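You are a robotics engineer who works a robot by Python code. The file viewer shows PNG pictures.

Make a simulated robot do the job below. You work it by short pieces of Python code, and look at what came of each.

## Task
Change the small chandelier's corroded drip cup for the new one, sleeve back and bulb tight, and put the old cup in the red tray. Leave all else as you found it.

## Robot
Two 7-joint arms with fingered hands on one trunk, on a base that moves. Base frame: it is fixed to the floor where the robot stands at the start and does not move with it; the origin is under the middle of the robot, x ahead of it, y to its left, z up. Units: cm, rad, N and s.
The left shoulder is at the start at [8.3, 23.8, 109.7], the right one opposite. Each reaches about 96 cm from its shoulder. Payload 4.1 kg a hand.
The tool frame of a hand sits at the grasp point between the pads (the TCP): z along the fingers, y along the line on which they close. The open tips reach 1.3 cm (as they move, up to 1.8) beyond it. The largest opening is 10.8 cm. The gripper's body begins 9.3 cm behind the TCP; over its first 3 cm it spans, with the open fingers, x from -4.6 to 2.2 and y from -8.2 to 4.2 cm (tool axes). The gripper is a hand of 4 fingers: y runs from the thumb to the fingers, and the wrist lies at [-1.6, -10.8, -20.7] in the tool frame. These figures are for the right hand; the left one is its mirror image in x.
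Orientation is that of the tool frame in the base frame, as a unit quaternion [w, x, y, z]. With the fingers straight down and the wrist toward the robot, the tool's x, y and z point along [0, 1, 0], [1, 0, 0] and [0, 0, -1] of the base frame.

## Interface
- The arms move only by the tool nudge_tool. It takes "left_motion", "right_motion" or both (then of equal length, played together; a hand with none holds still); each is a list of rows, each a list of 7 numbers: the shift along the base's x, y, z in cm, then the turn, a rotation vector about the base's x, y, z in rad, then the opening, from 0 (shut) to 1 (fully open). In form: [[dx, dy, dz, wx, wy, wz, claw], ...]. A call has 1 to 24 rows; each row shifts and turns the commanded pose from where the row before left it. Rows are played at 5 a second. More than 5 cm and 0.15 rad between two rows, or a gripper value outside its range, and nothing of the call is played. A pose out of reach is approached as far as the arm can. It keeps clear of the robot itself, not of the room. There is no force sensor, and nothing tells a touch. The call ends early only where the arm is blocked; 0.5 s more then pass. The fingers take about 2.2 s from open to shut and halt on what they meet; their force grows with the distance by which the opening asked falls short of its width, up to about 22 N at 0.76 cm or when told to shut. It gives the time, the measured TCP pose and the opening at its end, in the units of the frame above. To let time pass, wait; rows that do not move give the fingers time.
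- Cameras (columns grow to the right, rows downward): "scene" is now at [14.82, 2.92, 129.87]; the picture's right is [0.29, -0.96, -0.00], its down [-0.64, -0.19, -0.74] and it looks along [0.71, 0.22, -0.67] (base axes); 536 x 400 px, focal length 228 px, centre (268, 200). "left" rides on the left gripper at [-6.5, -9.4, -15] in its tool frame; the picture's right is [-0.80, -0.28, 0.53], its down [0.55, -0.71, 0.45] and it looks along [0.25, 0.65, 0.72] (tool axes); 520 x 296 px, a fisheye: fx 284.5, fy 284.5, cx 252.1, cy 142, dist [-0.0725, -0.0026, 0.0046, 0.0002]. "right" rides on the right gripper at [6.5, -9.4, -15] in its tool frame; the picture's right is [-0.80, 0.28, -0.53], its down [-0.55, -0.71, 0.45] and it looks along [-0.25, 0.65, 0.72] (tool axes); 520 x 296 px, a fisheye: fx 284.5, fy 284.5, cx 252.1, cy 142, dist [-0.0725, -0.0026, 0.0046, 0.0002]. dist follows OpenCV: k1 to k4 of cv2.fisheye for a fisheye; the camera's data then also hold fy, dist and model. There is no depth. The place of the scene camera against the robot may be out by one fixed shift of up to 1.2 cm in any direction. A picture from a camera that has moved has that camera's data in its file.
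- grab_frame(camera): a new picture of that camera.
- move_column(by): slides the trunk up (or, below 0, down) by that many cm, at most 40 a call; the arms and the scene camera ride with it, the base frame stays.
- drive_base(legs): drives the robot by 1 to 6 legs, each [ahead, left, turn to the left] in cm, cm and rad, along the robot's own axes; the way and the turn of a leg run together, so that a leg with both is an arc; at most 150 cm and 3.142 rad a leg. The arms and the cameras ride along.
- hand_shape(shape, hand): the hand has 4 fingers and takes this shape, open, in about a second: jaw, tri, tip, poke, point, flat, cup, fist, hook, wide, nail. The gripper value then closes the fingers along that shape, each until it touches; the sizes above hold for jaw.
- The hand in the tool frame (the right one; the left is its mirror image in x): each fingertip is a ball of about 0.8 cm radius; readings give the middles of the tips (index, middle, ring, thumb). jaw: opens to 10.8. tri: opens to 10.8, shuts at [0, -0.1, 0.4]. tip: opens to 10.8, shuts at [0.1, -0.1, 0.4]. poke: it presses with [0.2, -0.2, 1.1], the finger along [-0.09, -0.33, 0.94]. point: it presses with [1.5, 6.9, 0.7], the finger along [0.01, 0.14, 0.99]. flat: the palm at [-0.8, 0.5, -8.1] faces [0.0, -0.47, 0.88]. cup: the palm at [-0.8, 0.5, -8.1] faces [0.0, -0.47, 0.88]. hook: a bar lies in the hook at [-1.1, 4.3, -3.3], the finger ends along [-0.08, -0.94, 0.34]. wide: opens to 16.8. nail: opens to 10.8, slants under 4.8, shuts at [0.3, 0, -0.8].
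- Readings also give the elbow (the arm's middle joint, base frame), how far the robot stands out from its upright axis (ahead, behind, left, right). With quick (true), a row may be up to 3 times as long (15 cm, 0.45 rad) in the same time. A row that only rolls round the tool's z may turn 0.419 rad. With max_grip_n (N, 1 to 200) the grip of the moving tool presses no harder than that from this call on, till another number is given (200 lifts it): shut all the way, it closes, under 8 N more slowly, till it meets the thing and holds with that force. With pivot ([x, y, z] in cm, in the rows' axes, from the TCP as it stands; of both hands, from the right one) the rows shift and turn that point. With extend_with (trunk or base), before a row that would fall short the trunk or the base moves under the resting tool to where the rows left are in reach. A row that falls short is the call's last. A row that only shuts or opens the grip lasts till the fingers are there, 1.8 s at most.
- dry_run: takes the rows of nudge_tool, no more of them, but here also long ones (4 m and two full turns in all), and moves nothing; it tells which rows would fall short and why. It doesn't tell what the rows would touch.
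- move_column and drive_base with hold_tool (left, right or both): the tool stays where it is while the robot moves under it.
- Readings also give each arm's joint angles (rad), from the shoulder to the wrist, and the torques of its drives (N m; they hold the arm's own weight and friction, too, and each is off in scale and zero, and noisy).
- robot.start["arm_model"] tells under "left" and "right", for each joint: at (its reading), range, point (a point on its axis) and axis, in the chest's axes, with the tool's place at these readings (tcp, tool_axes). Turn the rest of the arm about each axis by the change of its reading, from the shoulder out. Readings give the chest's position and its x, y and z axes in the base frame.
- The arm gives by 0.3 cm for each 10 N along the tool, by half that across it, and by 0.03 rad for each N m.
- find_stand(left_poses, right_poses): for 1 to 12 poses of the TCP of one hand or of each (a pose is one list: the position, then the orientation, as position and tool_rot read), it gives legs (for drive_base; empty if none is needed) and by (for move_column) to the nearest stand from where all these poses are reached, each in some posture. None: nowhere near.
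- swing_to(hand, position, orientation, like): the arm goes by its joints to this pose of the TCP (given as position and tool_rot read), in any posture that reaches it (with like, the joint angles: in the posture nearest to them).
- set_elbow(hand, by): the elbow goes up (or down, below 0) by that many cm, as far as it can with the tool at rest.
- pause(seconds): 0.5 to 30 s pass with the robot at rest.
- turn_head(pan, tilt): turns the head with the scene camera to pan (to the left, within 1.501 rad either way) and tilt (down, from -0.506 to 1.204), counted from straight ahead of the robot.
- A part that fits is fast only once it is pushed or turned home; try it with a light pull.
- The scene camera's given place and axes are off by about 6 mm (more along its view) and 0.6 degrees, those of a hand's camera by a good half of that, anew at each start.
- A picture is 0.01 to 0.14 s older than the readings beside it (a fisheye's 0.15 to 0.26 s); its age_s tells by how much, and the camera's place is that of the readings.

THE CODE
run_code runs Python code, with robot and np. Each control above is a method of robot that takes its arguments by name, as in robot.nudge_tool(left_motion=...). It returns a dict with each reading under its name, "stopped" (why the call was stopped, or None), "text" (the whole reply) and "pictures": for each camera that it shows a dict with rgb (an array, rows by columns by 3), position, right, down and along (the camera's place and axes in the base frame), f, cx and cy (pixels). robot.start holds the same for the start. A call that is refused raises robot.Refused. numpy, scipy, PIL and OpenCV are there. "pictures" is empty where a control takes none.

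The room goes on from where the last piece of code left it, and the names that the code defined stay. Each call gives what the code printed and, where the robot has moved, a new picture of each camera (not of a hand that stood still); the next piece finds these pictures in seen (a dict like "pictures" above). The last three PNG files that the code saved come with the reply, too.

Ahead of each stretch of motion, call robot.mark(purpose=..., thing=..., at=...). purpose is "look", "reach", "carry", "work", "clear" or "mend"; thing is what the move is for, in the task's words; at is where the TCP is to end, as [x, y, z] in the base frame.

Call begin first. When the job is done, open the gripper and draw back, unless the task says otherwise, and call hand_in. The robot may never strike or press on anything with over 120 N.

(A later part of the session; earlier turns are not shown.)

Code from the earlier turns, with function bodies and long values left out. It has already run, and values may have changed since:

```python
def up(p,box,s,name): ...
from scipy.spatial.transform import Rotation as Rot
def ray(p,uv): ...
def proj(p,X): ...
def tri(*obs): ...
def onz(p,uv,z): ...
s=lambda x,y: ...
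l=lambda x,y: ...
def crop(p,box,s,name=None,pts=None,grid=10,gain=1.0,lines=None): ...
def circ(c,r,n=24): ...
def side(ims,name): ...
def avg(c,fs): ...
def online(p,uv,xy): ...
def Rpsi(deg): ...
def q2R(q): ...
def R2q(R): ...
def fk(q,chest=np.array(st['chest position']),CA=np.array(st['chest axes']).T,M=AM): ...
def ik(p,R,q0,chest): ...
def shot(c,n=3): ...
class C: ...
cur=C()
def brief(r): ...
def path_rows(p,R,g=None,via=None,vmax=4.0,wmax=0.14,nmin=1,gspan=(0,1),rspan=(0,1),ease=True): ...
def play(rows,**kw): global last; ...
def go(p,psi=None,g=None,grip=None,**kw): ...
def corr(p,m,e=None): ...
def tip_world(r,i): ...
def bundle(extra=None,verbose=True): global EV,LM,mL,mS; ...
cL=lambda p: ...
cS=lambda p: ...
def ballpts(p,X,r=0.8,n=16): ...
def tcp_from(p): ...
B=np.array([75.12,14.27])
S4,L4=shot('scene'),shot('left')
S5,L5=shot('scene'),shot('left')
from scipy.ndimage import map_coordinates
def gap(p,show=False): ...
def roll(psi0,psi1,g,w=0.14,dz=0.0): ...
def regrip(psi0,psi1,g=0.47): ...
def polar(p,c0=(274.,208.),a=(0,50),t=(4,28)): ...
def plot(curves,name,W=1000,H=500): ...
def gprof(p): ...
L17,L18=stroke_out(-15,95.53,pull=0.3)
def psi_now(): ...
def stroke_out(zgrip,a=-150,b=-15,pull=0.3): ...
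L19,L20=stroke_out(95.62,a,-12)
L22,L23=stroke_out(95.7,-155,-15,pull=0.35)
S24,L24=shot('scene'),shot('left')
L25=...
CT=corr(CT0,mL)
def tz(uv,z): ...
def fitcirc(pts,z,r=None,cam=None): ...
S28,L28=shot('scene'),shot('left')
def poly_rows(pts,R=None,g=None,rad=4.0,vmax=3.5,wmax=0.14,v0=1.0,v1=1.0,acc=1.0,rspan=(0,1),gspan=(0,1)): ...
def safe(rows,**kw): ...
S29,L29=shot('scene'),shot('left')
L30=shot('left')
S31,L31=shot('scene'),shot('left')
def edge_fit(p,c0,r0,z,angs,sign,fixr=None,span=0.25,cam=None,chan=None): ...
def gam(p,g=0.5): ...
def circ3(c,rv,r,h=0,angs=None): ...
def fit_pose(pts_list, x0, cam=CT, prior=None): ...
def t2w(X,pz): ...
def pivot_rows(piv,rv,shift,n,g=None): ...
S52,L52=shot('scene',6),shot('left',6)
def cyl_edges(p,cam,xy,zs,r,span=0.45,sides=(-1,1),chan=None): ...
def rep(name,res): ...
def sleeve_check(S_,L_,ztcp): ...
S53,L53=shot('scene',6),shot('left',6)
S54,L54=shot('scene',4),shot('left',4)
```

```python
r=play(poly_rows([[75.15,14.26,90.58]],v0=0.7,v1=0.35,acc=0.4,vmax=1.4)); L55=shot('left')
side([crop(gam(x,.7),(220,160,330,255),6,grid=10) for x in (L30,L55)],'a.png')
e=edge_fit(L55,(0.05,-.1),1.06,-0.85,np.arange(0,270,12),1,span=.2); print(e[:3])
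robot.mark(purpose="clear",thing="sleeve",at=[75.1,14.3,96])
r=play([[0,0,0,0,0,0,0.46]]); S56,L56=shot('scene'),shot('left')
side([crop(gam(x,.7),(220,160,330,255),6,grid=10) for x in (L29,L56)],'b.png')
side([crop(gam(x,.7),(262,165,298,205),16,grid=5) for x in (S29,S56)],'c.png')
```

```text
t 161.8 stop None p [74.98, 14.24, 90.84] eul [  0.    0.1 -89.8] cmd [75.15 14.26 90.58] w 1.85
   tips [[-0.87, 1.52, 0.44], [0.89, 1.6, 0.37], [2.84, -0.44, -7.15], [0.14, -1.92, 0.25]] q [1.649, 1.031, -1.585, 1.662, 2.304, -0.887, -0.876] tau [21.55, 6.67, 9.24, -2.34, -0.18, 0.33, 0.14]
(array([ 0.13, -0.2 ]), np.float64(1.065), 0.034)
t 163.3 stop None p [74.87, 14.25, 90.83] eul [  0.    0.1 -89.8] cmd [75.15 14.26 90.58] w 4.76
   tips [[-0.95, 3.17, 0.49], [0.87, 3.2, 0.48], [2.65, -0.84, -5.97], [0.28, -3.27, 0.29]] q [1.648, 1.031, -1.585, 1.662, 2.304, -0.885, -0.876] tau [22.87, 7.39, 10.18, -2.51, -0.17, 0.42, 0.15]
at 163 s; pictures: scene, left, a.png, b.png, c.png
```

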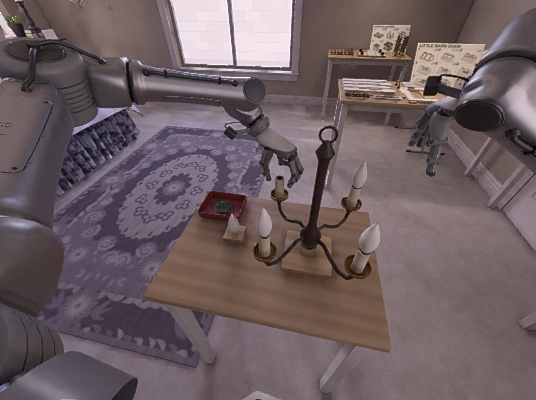

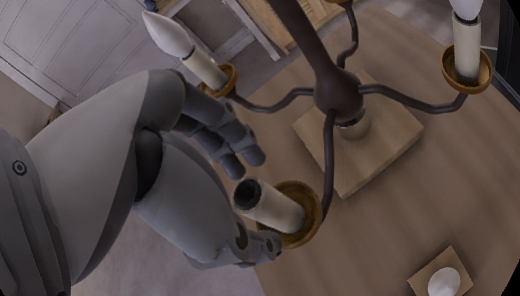

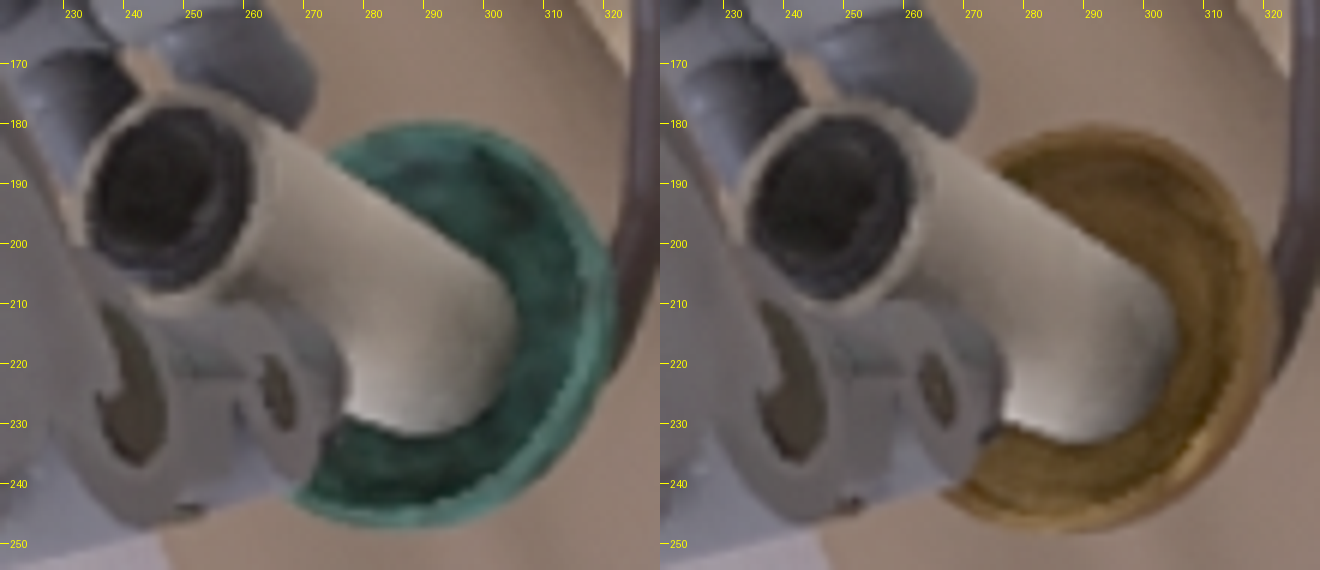

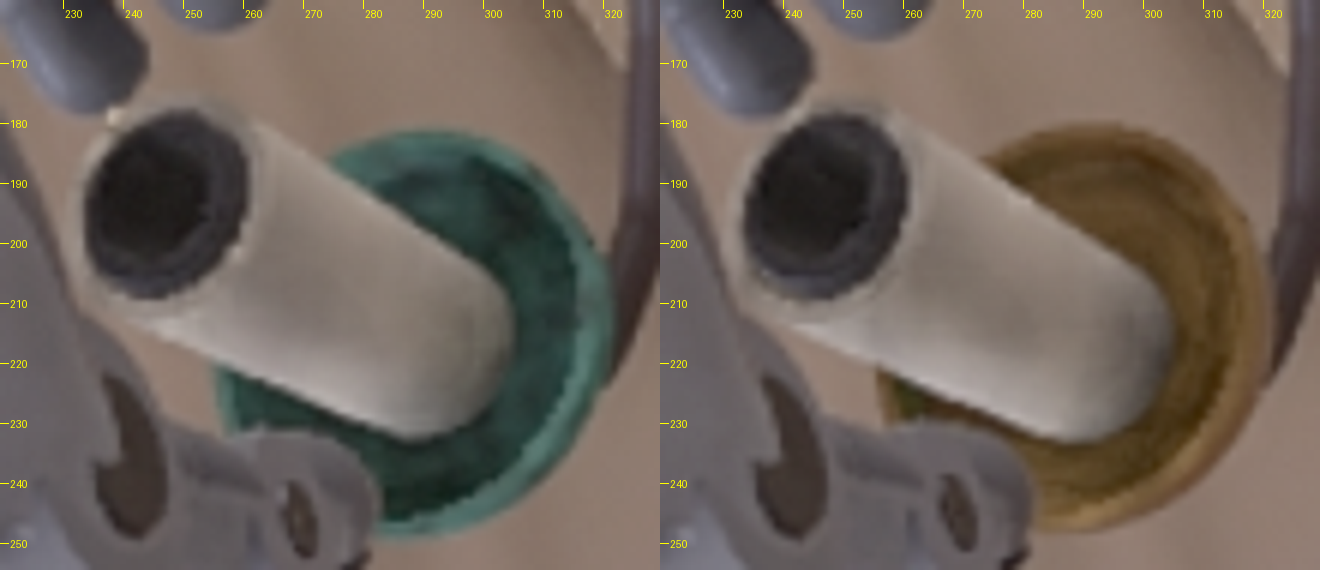

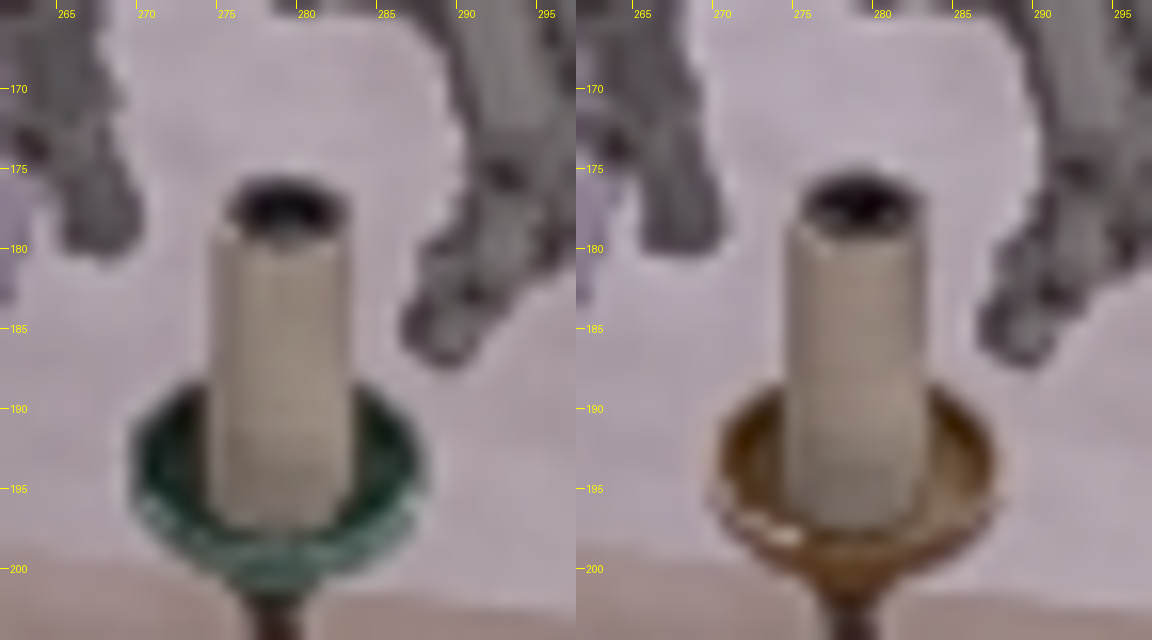

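```python
robot.mark(purpose="reach",thing="bulb in the wooden block",at=[65.8,26.2,77.5])
H2=np.array([65.8,26.2])
rows=poly_rows([[*cur.p[:2],97],[69,22,95.5],[*H2,89],[*H2,77.25]],-60,0.5,rad=[3,3.5,3.5],rspan=(.15,.7),v0=0.9,v1=0.6)
print((cur.p+np.cumsum(rows[:,:3],0)).round(1))
r=safe(rows); S57,L57=shot('scene'),shot('left')
side([crop(gam(x,.7),(205,150,325,255),6,grid=10) for x in (L28,L57)],'a.png')
side([crop(gam(x,.7),(212,200,256,246),14,grid=5) for x in (S28,S57)],'b.png')
```

```text
[[75.2 14.3 91.5]
 [75.2 14.3 93.4]
 [74.7 14.8 96.1]
 [72.7 17.4 96.4]
 [70.6 20.  95.8]
 [68.6 22.5 94.3]
 [67.2 24.4 91.8]
 [66.1 25.7 88.9]
 [65.8 26.2 85.5]
 [65.8 26.2 82. ]
 [65.8 26.2 79.4]
 [65.8 26.2 77.8]
 [65.8 26.2 77.2]]
t 167.1 stop None p [65.65, 26.09, 77.37] eul [ -0.1   0.  -59.8] cmd [65.8  26.2  77.25] w 5.12
   tips [[-0.91, 3.43, 0.51], [0.88, 3.42, 0.41], [2.65, -0.84, -5.97], [0.34, -3.37, 0.27]] q [1.548, 1.349, -2.051, 2.14, 1.354, -0.248, 0.094] tau [16.76, 6.46, 8.84, 0.16, -0.6, 0.67, 0.14]
at 167 s; pictures: scene, left, a.png, b.png
```

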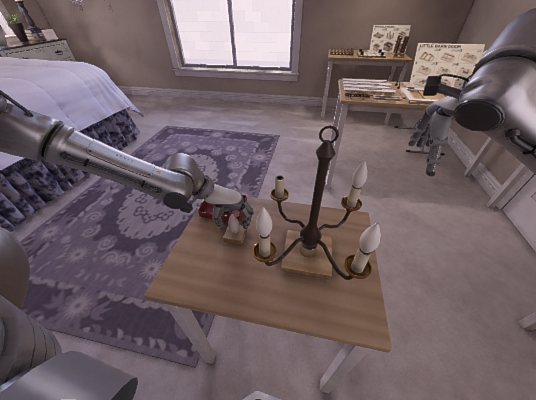

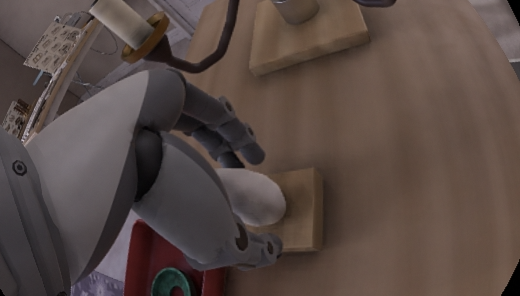

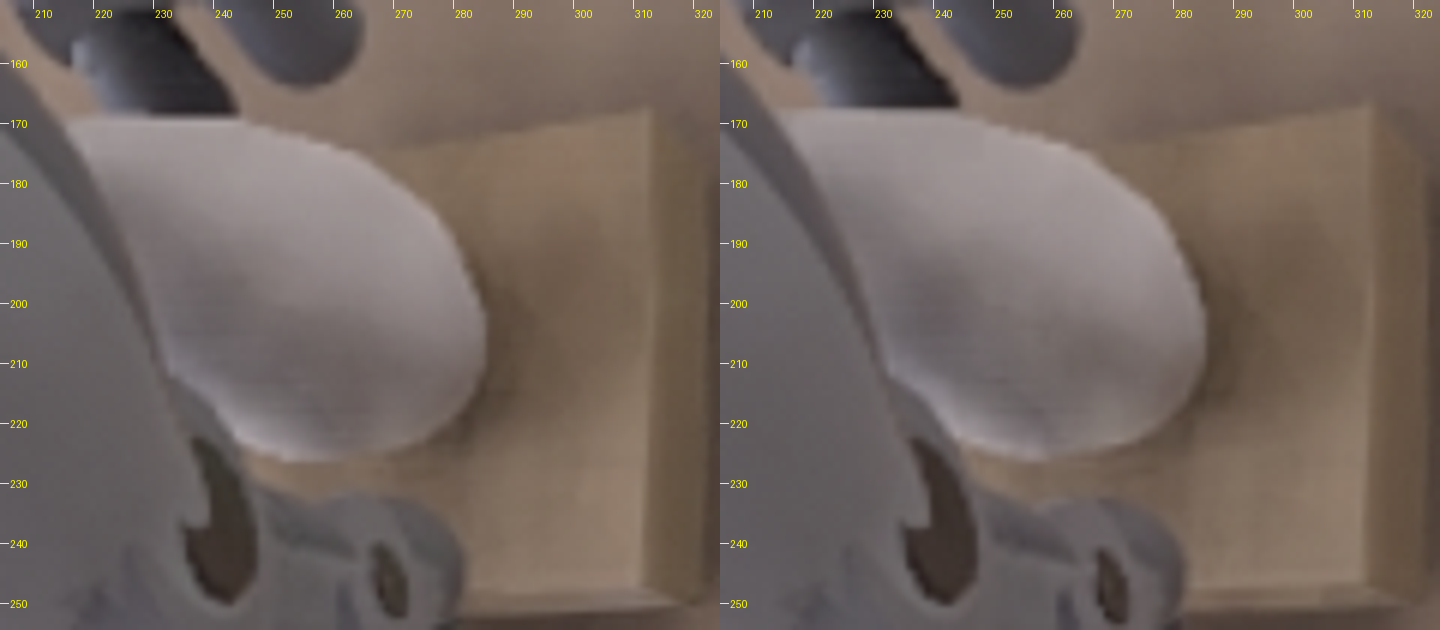

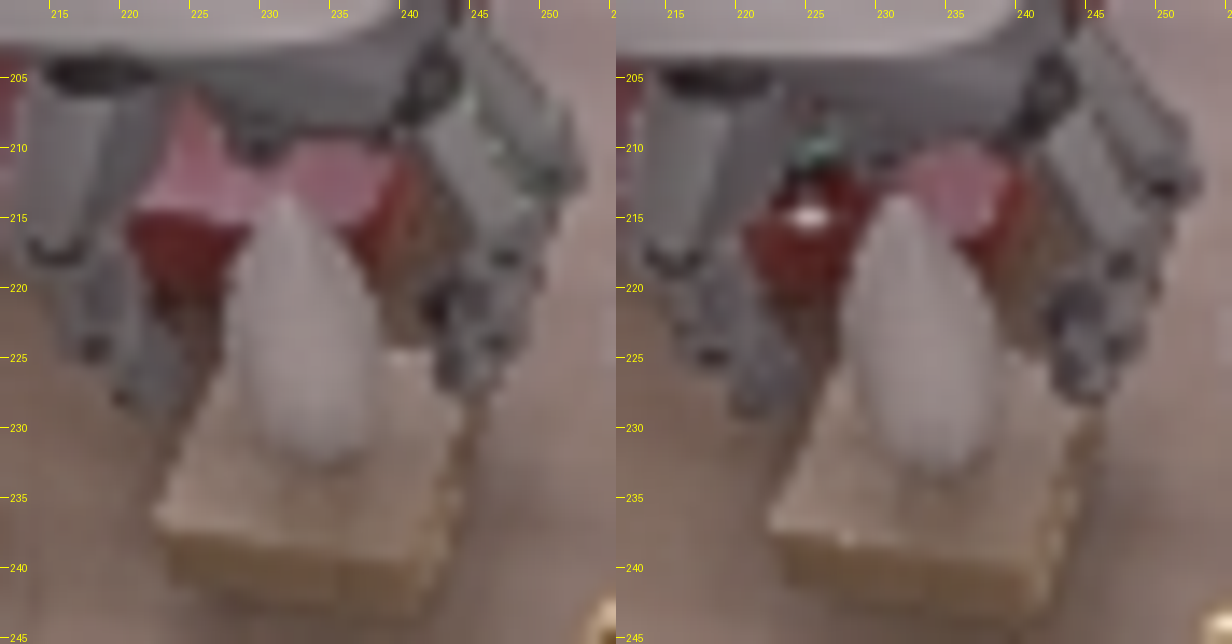

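```python
r=play([[0,0,0,0,0,0,0.38],[0,0,0,0,0,0,0]],max_grip_n=12); L58=shot('left')
assert 2.3<r['left_gripper_width']<3.3
robot.mark(purpose="carry",thing="bulb back into the socket",at=[75.1,14.3,95.8])
B2=np.array([75.15,14.27])
rows=poly_rows([[*H2,89.5],[69.5,21.5,99],[*B2,99.6],[*B2,96.9]],-90,rad=[4,4,1.5],rspan=(.3,.85),v0=0.6,v1=0.5)
print((cur.p+np.cumsum(rows[:,:3],0)).round(1))
r=safe(rows); S59,L59=shot('scene',6),shot('left',6)
side([crop(gam(L58,.7),(205,150,325,255),5,grid=10),crop(gam(L59,.7),(205,150,325,255),5,grid=10)],'c.png')
crop(gam(L59,.6),(265,190,320,240),16,'a.png',grid=5)
crop(gam(S59,.7),(264,140,296,202),16,'b.png',grid=5)
print(tcp_from(L59)[0])
```

```text
t 168.6 stop None p [65.63, 26.1, 77.35] eul [ -0.1   0.  -59.8] cmd [65.8  26.2  77.25] w 2.85
   tips [[-0.97, 1.88, 0.4], [0.88, 2.06, 0.42], [2.7, -0.78, -6.12], [0.18, -2.49, 0.25]] q [1.546, 1.349, -2.051, 2.14, 1.354, -0.248, 0.094] tau [16.79, 6.07, 8.59, -0.47, -0.56, 0.7, 0.14]
[[65.8 26.2 77.8]
 [65.8 26.2 79.3]
 [65.8 26.2 81.6]
 [65.8 26.2 84.8]
 [65.9 26.  88. ]
 [66.5 25.3 91. ]
 [67.5 24.1 93.8]
 [68.6 22.7 96.5]
 [70.1 20.8 98.5]
 [72.  18.4 99.3]
 [73.9 15.8 99.5]
 [75.1 14.3 98.7]
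 [75.2 14.3 97.4]
 [75.2 14.3 96.9]]
t 172.6 stop None p [74.95, 14.22, 97.06] eul [  0.1   0.2 -89.9] cmd [75.15 14.27 96.9 ] w 2.69
   tips [[-0.98, 1.83, 0.35], [0.92, 1.94, 0.4], [2.7, -0.5, -7.15], [0.1, -2.39, 0.25]] q [1.754, 1.054, -1.578, 1.632, 2.374, -0.977, -0.862] tau [22.36, 6.52, 10.17, -3.13, -0.14, 0.38, 0.2]
[75.05 14.3  97.08]
at 173 s; pictures: scene, left, c.png, a.png, b.png
```

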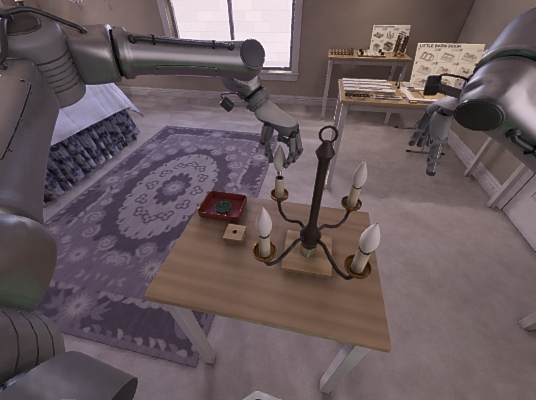

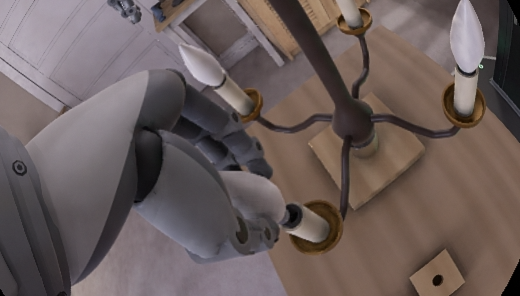

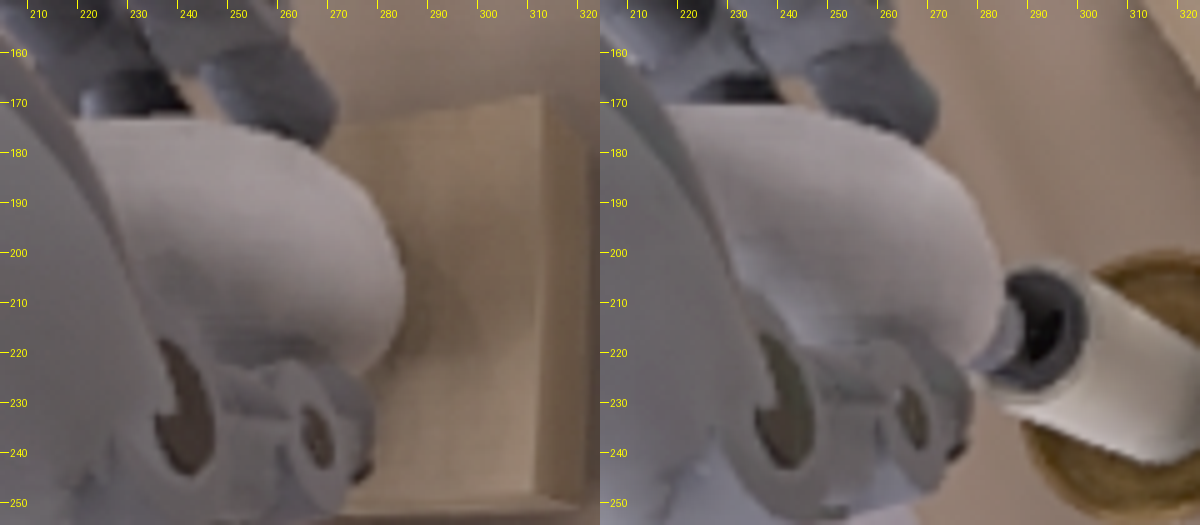

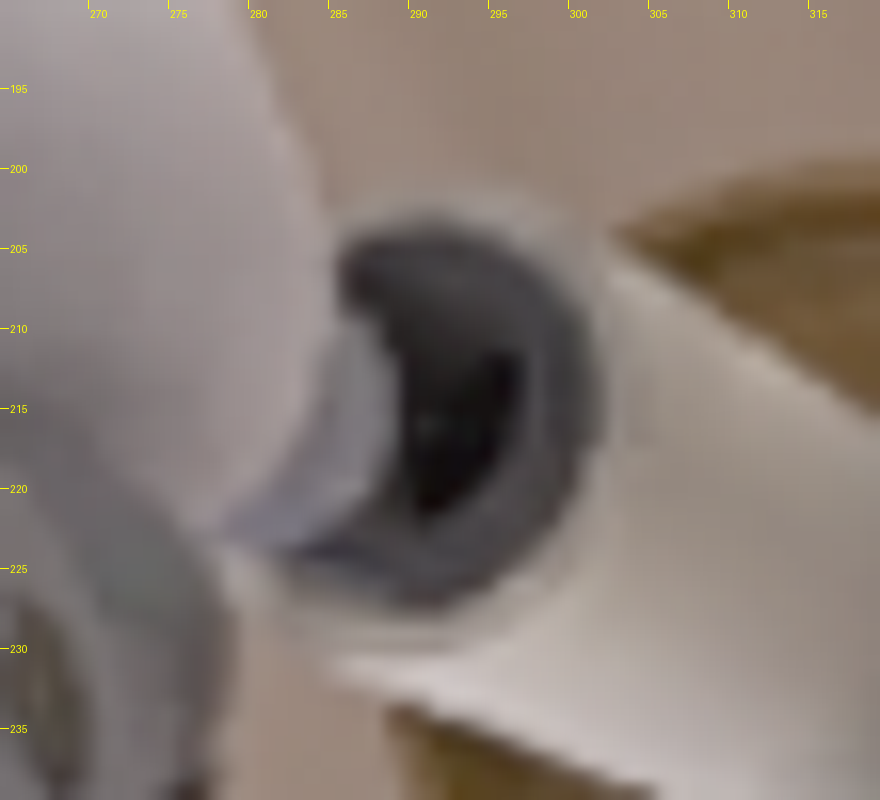

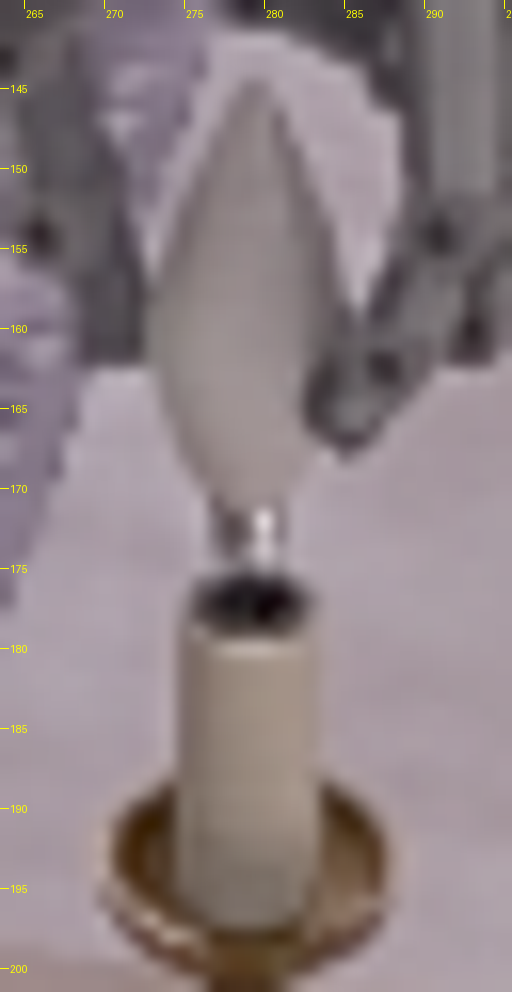

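```python
def bulb_check(S_,L_,ztcp,zb=4.37):
    cs=cS(S_); zs=ztcp-91.7
    b=edge_fit(L_,(0.3,-.2),0.62,zb,np.arange(170,300,8),-1,fixr=0.625,span=.15)
    s1=edge_fit(L_,(0.1,-.1),1.03,zs,np.arange(140,325,8),1,span=.15)
    print('base',b[:3],'perp',(b[0]@[.82,-.57]).round(3),'socket/sleeve',s1[:3],'perp',(s1[0]@[.82,-.57]).round(3))
    d=rep('L sleeve',cyl_edges(L_,CT,(0.1,-.1),np.arange(zs+1.5,zs+5,.15),1.3,span=.3))
    z0=ztcp-zb
    e=rep('S base',cyl_edges(S_,cs,B,np.arange(z0+.25,z0+1.0,.1),0.62,span=.3))
    f=rep('S sleeve',cyl_edges(S_,cs,B,np.arange(88.5,91,.15),1.27,chan=[1,0,-1]))
    g=rep('S glass top',cyl_edges(S_,cs,B,np.arange(ztcp+2.5,ztcp+3.5,.15),0.95,span=.5))
    return [crop(gam(L_,.6),(265,190,320,245),13,grid=5,pts=np.r_[b[3],s1[3],d]),crop(gam(S_,.7),(266,142,294,192),16,grid=5,pts=np.r_[e,f,g])]
side(bulb_check(S59,L59,97.07),'a.png')
cs=cS(S59); print('tip',online(cs,(279.5,144.3),B),'base bottom',online(cs,(279,174.3),B),'socket',online(cs,(279.2,177.3),B))
cs=cS(S24); print('tip',online(cs,(279.5,139.3),B),'base bottom',online(cs,(279.1,169.2),B),'socket',online(cs,(279.3,177.7),B))
# glass outline in the hand picture, now and when it came out
for p in (L5,L24,L25,L59):
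    g=p['rgb'].astype(float).mean(2); print([round(float(np.abs(np.gradient(map_coordinates(g,[np.arange(160,185,.1),np.full(250,u)],order=3))).argmax()*.1+160),1) for u in (225,232,250,258)])
```

```text
base (array([ 0.31, -0.27]), 0.625, 0.015) perp 0.404 socket/sleeve (array([ 0.01, -0.16]), np.float64(1.053), 0.018) perp 0.102
L sleeve n [ 0.82 -0.57] {-1: (np.float64(-1.384), np.float64(0.01)), 1: (np.float64(1.294), np.float64(0.011))} mid -0.045 r 1.339
S base n [ 0.23 -0.97] {-1: (np.float64(-0.812), np.float64(0.017)), 1: (np.float64(0.338), np.float64(0.002))} mid -0.237 r 0.575
S sleeve n [ 0.23 -0.97] {-1: (np.float64(-1.326), np.float64(0.055)), 1: (np.float64(1.27), np.float64(0.048))} mid -0.028 r 1.298
S glass top n [ 0.23 -0.97] {-1: (np.float64(-1.312), np.float64(0.08)), 1: (np.float64(0.803), np.float64(0.144))} mid -0.254 r 1.057
tip [ 75.05  14.54 102.1 ] base bottom [75.09 14.41 92.7 ] socket [75.11 14.33 91.65]
tip [ 75.04  14.58 103.62] base bottom [75.08 14.43 94.56] socket [75.11 14.3  91.63]
[164.9, 166.2, 167.6, 170.4]
[170.5, 170.5, 171.8, 173.4]
[169.2, 169.3, 170.8, 173.4]
[170.4, 170.5, 171.9, 174.6]
at 173 s; pictures: a.png
```

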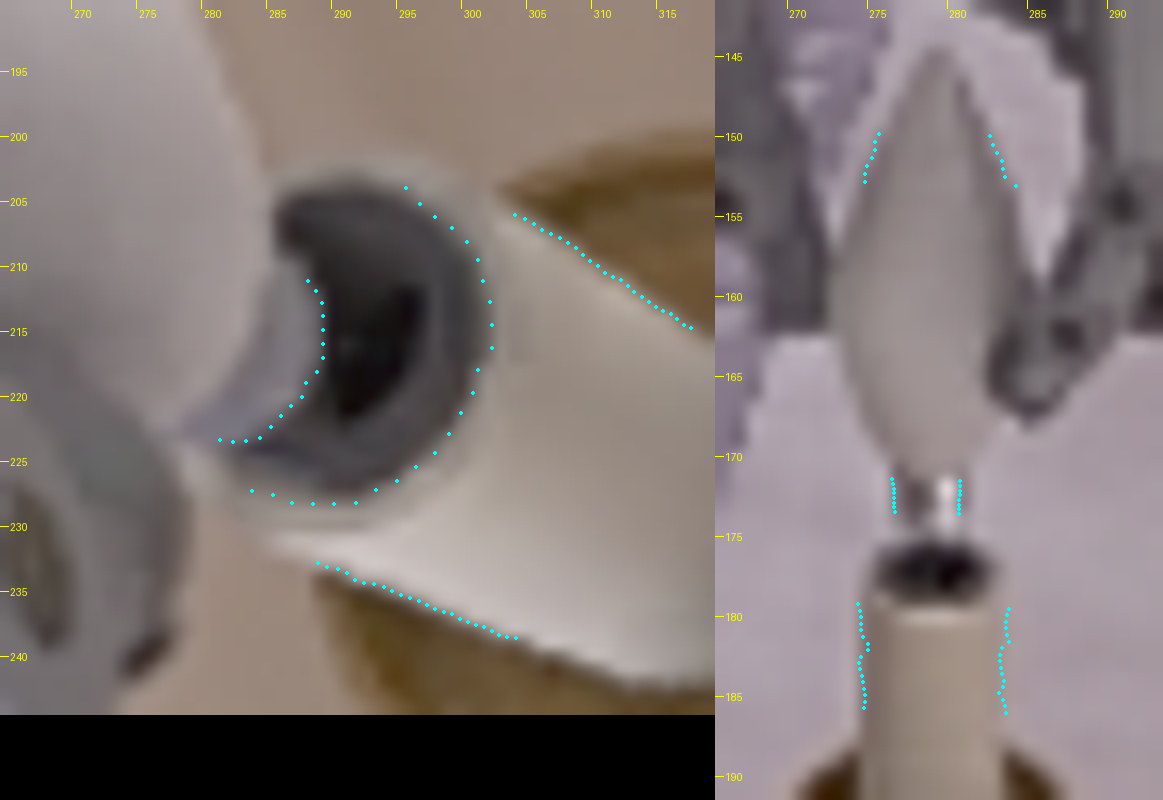

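```python
r=play([[-0.14,-0.11,-0.25,0,0,0,0],[-0.07,-0.05,-0.3,0,0,0,0],[0,0,0,0,0,0,0]]); S60,L60=shot('scene',6),shot('left',6)
side(bulb_check(S60,L60,96.52),'a.png')
crop(gam(L60,.6),(268,193,310,235),20,'b.png',grid=5)
```

```text
t 173.7 stop None p [74.66, 14.17, 96.65] eul [  0.1   0.2 -89.9] cmd [74.94 14.11 96.35] w 2.69
   tips [[-0.98, 1.83, 0.35], [0.92, 1.94, 0.4], [2.7, -0.5, -7.15], [0.1, -2.39, 0.25]] q [1.749, 1.058, -1.581, 1.648, 2.367, -0.963, -0.857] tau [21.94, 6.12, 10.46, -3.47, -0.16, 0.32, 0.12]
base (array([ 0.31, -0.28]), 0.625, 0.019) perp 0.418 socket/sleeve (array([ 0.26, -0.23]), np.float64(1.017), 0.031) perp 0.344
L sleeve n [ 0.82 -0.57] {-1: (np.float64(-1.109), np.float64(0.011)), 1: (np.float64(1.521), np.float64(0.017))} mid 0.206 r 1.315
S base n [ 0.23 -0.97] {-1: (np.float64(-0.819), np.float64(0.014)), 1: (np.float64(0.349), np.float64(0.077))} mid -0.235 r 0.584
S sleeve n [ 0.23 -0.97] {-1: (np.float64(-1.281), np.float64(0.093)), 1: (np.float64(1.286), np.float64(0.037))} mid 0.003 r 1.283
S glass top n [ 0.23 -0.97] {-1: (np.float64(-1.272), np.float64(0.085)), 1: (np.float64(0.839), np.float64(0.125))} mid -0.217 r 1.056
at 174 s; pictures: scene, left, a.png, b.png
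```

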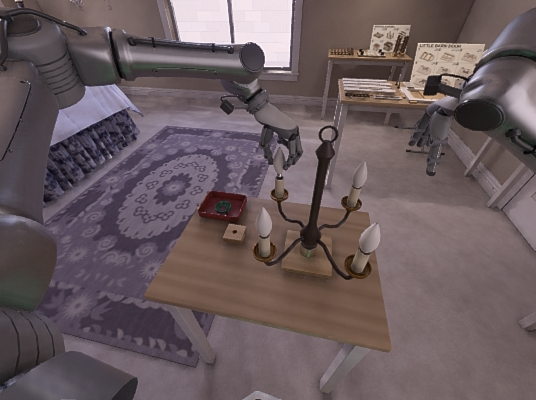

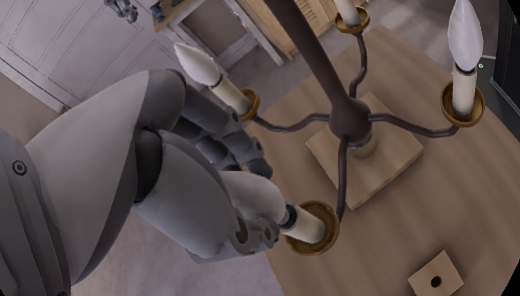

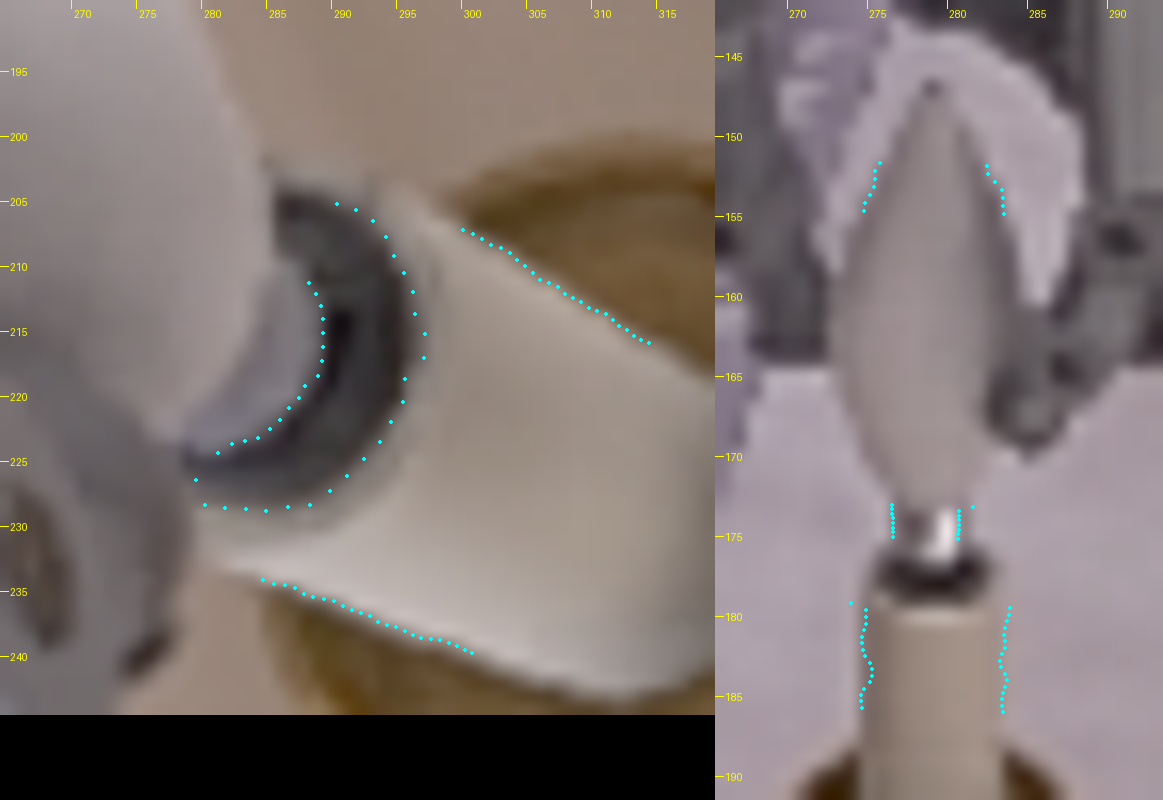

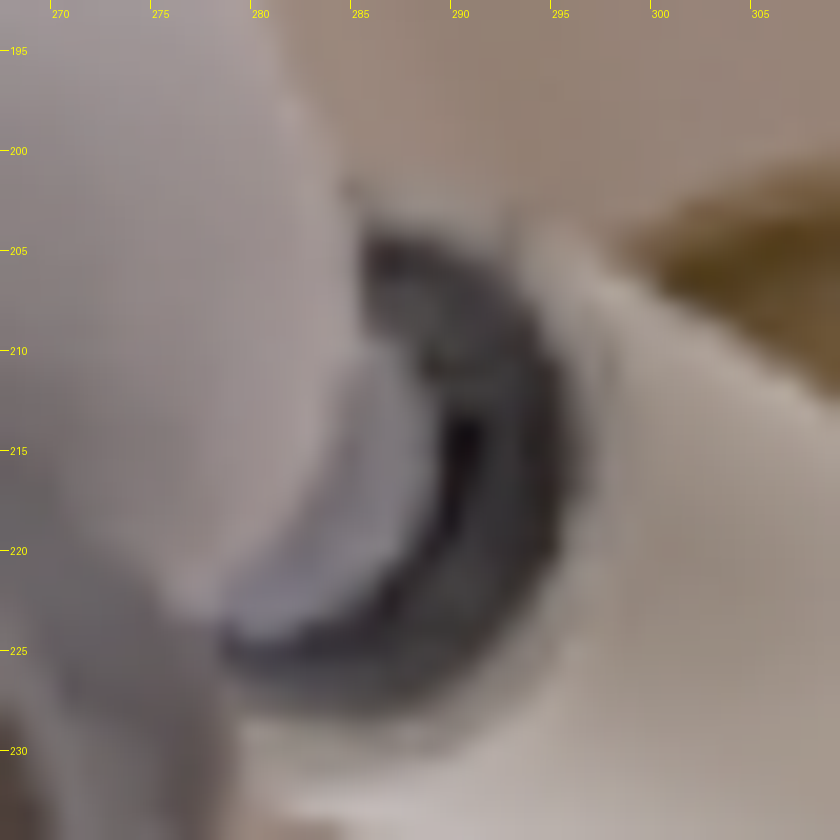

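```python
r=play([[0.0,-0.11,-0.2,0,0,0,0],[0,0,-0.25,0,0,0,0],[0,0,-0.25,0,0,0,0],[0,0,0,0,0,0,0]]); S61,L61=shot('scene',6),shot('left',6)
side([crop(gam(x,.6),(255,180,310,240),12,grid=5) for x in (L60,L61)],'a.png')
side([crop(gam(x,.7),(266,142,294,192),16,grid=5) for x in (S60,S61)],'b.png')
```

```text
t 174.5 stop None p [74.92, 14.01, 95.88] eul [  0.1   0.2 -89.9] cmd [74.94 14.   95.65] w 2.69
   tips [[-0.98, 1.83, 0.35], [0.92, 1.94, 0.4], [2.7, -0.5, -7.15], [0.1, -2.39, 0.25]] q [1.737, 1.052, -1.581, 1.648, 2.358, -0.953, -0.857] tau [22.19, 6.12, 10.83, -3.13, -0.38, 0.57, 0.09]
at 175 s; pictures: scene, left, a.png, b.png
```

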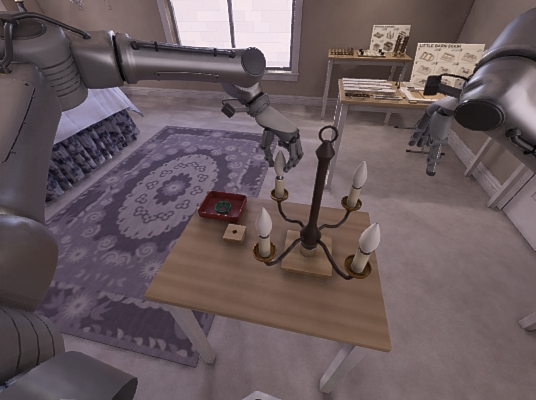

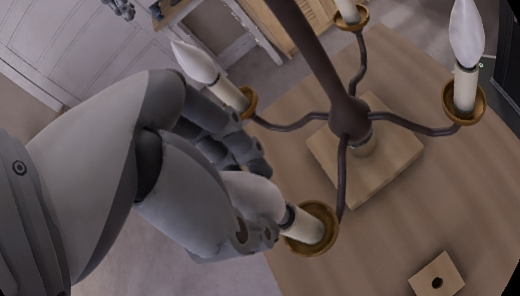

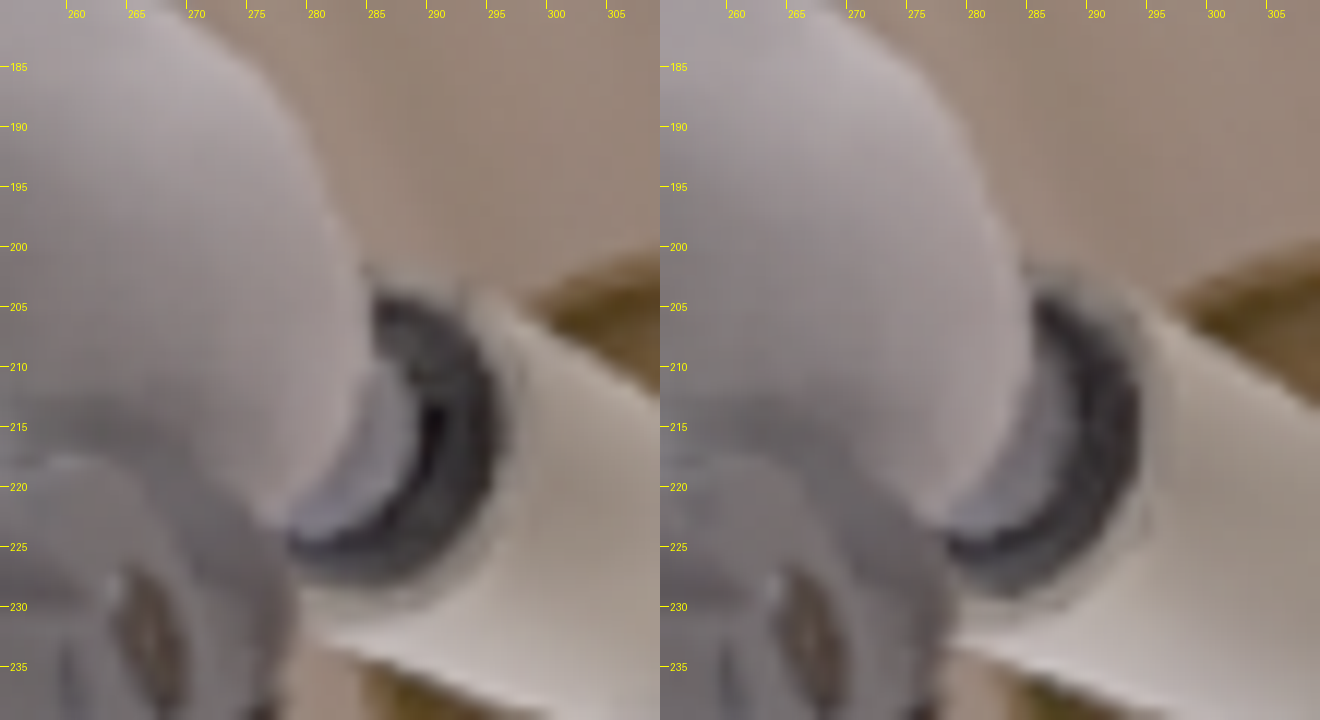

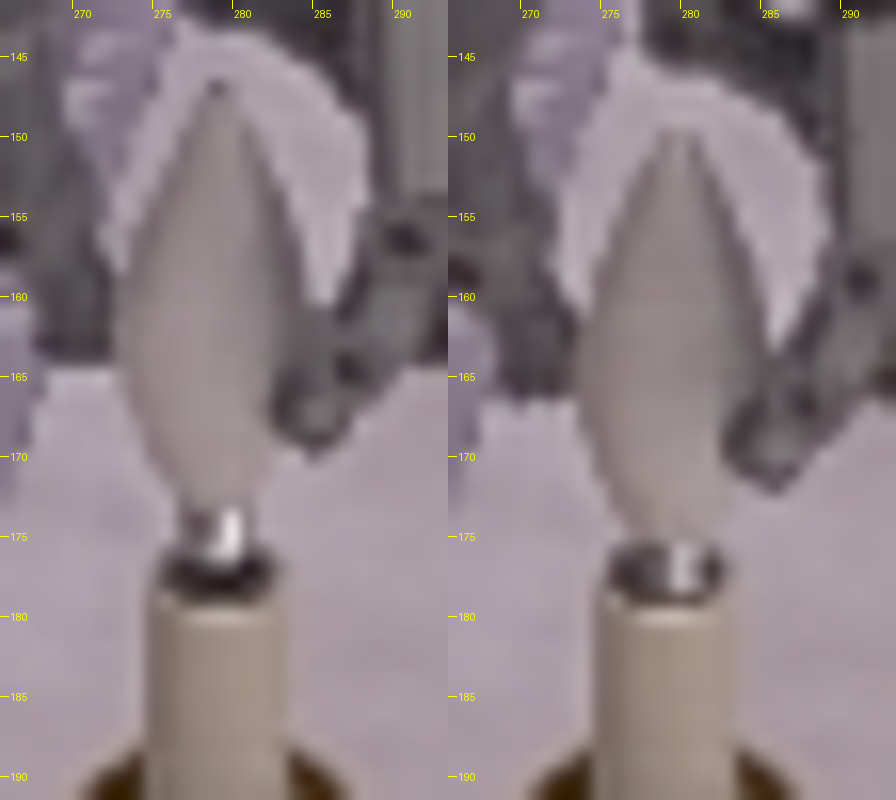

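```python
robot.mark(purpose="work",thing="screw the bulb in tight",at=[75.12,14.27,94.9])
rows=[[0.04,0.05,-0.2,0,0,0,0],[0.04,0.06,-0.15,0,0,0,0]]
off=cur.p[:2]+[0.08,0.11]-B
rw=np.array(roll(-90,-158,0,w=0.14,dz=-0.07)); ang=np.cumsum(rw[:,5]); X=np.array([off]+[(Rot.from_euler('z',a).as_matrix()[:2,:2]@off)*(1-0.4*a/ang[-1]) for a in ang]); rw[:,:2]=np.diff(X,axis=0)
r=safe(rows+rw.tolist()); S62,L62=shot('scene',4),shot('left',4)
side([crop(gam(x,.8),(262,185,312,240),9,grid=5) for x in (L22,L61,L62)],'a.png')
plot([(*gprof(p),n) for n,p in dict(L4=L4,L17=L17,L19=L19,L22=L22,L62=L62).items()],'b.png')
```

```text
t 177.4 stop None p [74.76, 14.29, 95.67] eul [  -0.3   -0.  -157.4] cmd [75.01 14.29 95.23] w 2.69
   tips [[-0.98, 1.83, 0.35], [0.92, 1.94, 0.4], [2.7, -0.5, -7.15], [0.09, -2.44, 0.3]] q [1.644, 0.703, -1.36, 1.141, 2.361, -1.843, -1.878] tau [23.58, 7.34, 7.92, -2.12, -0.33, -0.05, 0.14]
at 177 s; pictures: scene, left, a.png, b.png
```

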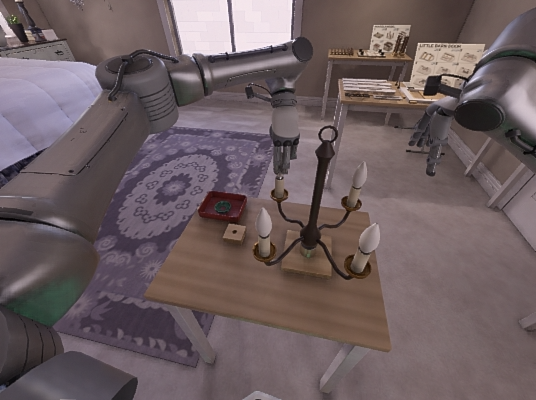

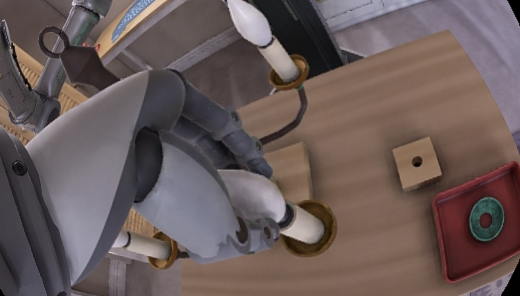

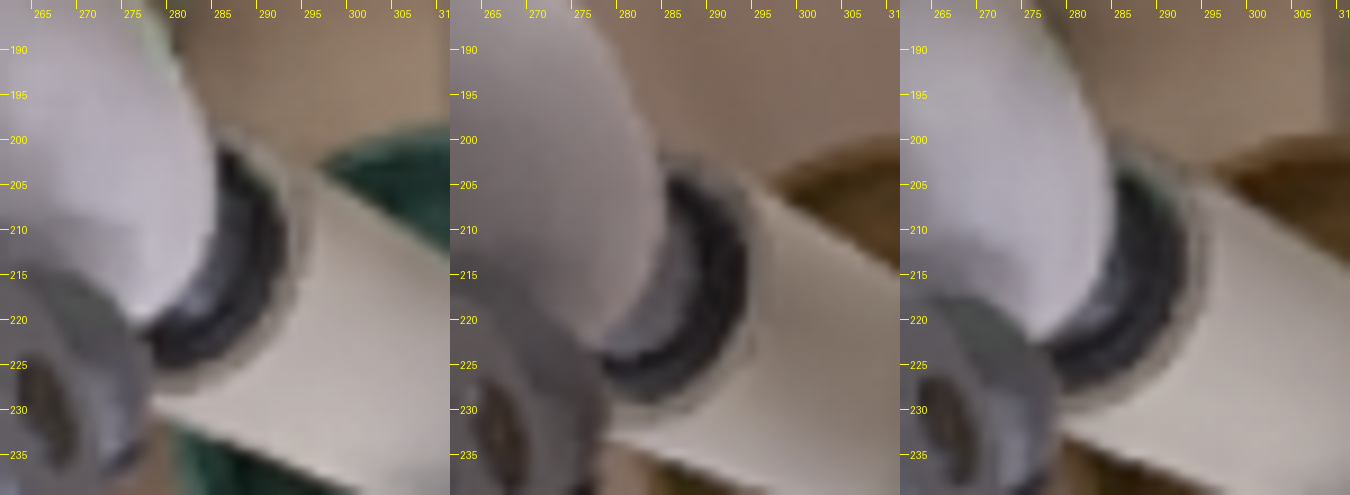

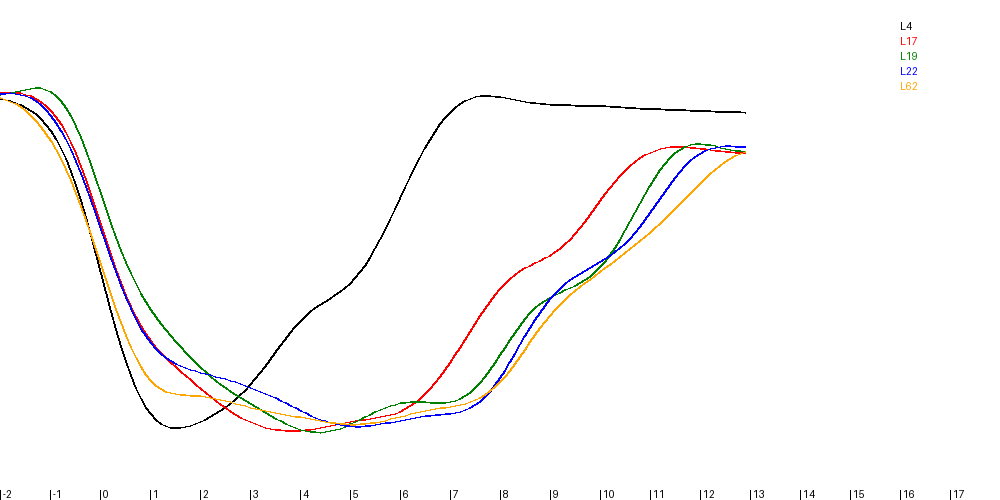

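```python
r=play([[0,0,0.15,0,0,0,0],[0,0,0,0,0,0,0.43]]); S63,L63=shot('scene',4),shot('left',4)
side([crop(gam(x,.8),(205,150,325,255),6,grid=10) for x in (L62,L63)],'a.png')
```

```text
t 179.0 stop None p [74.92, 14.2, 95.46] eul [  -0.2   -0.1 -157.8] cmd [75.01 14.29 95.38] w 4.63
   tips [[-0.89, 3.07, 0.53], [0.95, 3.11, 0.44], [2.72, -0.74, -6.04], [0.33, -3.24, 0.3]] q [1.642, 0.702, -1.358, 1.145, 2.36, -1.845, -1.88] tau [25.58, 8.21, 8.71, -1.97, 0.06, -0.46, 0.15]
at 179 s; pictures: scene, left, a.png
```

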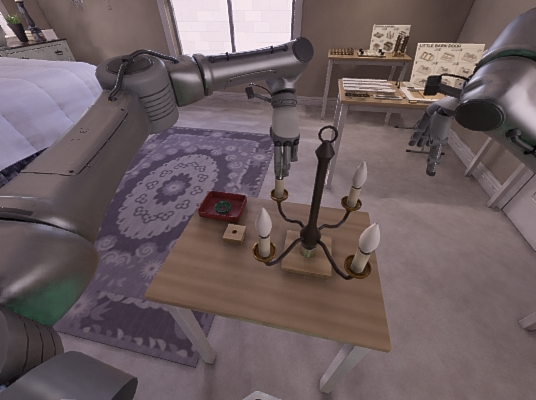

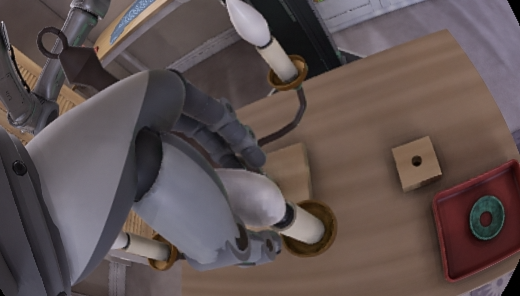

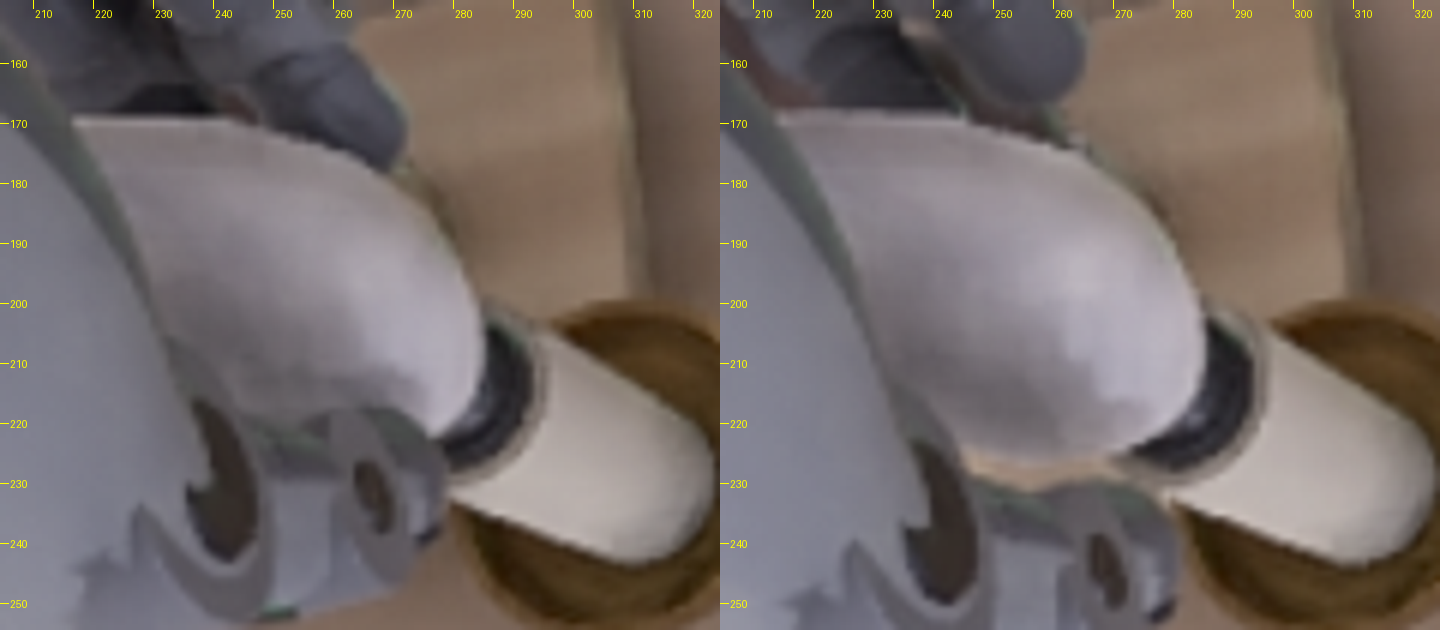

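```python
def stroke_in(zgrip,a=-15,b=-158,press=0.1,grip=12,g=0.46):
    rows=np.array(regrip(psi_now(),a,g),float); n=len(rows)-3
    rows[1:1+n,:3]=(np.array([*B,zgrip])-cur.p)/n
    if abs(cur.g-g)<.05: rows=rows[1:]
    rw=np.array(roll(a,b,0,w=0.149,dz=-0.10*(a-b)/143),float); rw[:3,2]-=press/3
    safe(rows,max_grip_n=grip); A=shot('left'); safe(rw); Bq=shot('left')
    return A,Bq
L64,L65=stroke_in(95.55,press=0.15)
side([crop(gam(x,.8),(262,185,312,240),9,grid=5) for x in (L62,L64,L65)],'a.png')
plot([(*gprof(p),n) for n,p in dict(L4=L4,L17=L17,L19=L19,L22=L22,L62=L62,L65=L65).items()],'b.png')
```

```text
t 183.9 stop None p [74.92, 14.29, 95.83] eul [ -0.2   0.1 -14.7] cmd [75.12 14.27 95.55] w 2.73
   tips [[-1.01, 2.26, 0.39], [0.97, 2.08, 0.4], [2.69, -0.86, -6.63], [0.16, -2.22, 0.24]] q [2.091, 1.059, -2.189, 2.121, 1.044, -0.651, 1.52] tau [19.42, 3.21, 8.86, -3.41, -0.73, 0.37, 0.26]
t 188.0 stop None p [74.94, 13.97, 95.52] eul [   0.3   -0.1 -158. ] cmd [75.12 14.27 95.3 ] w 2.83
   tips [[-0.97, 2.09, 0.42], [1.03, 1.95, 0.36], [2.8, -0.39, -7.14], [0.1, -2.34, 0.32]] q [1.635, 0.7, -1.351, 1.141, 2.354, -1.841, -1.888] tau [23.58, 9.15, 6.03, -1.35, -0.35, -1.7, 0.41]
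at 188 s; pictures: scene, left, a.png, b.png
```

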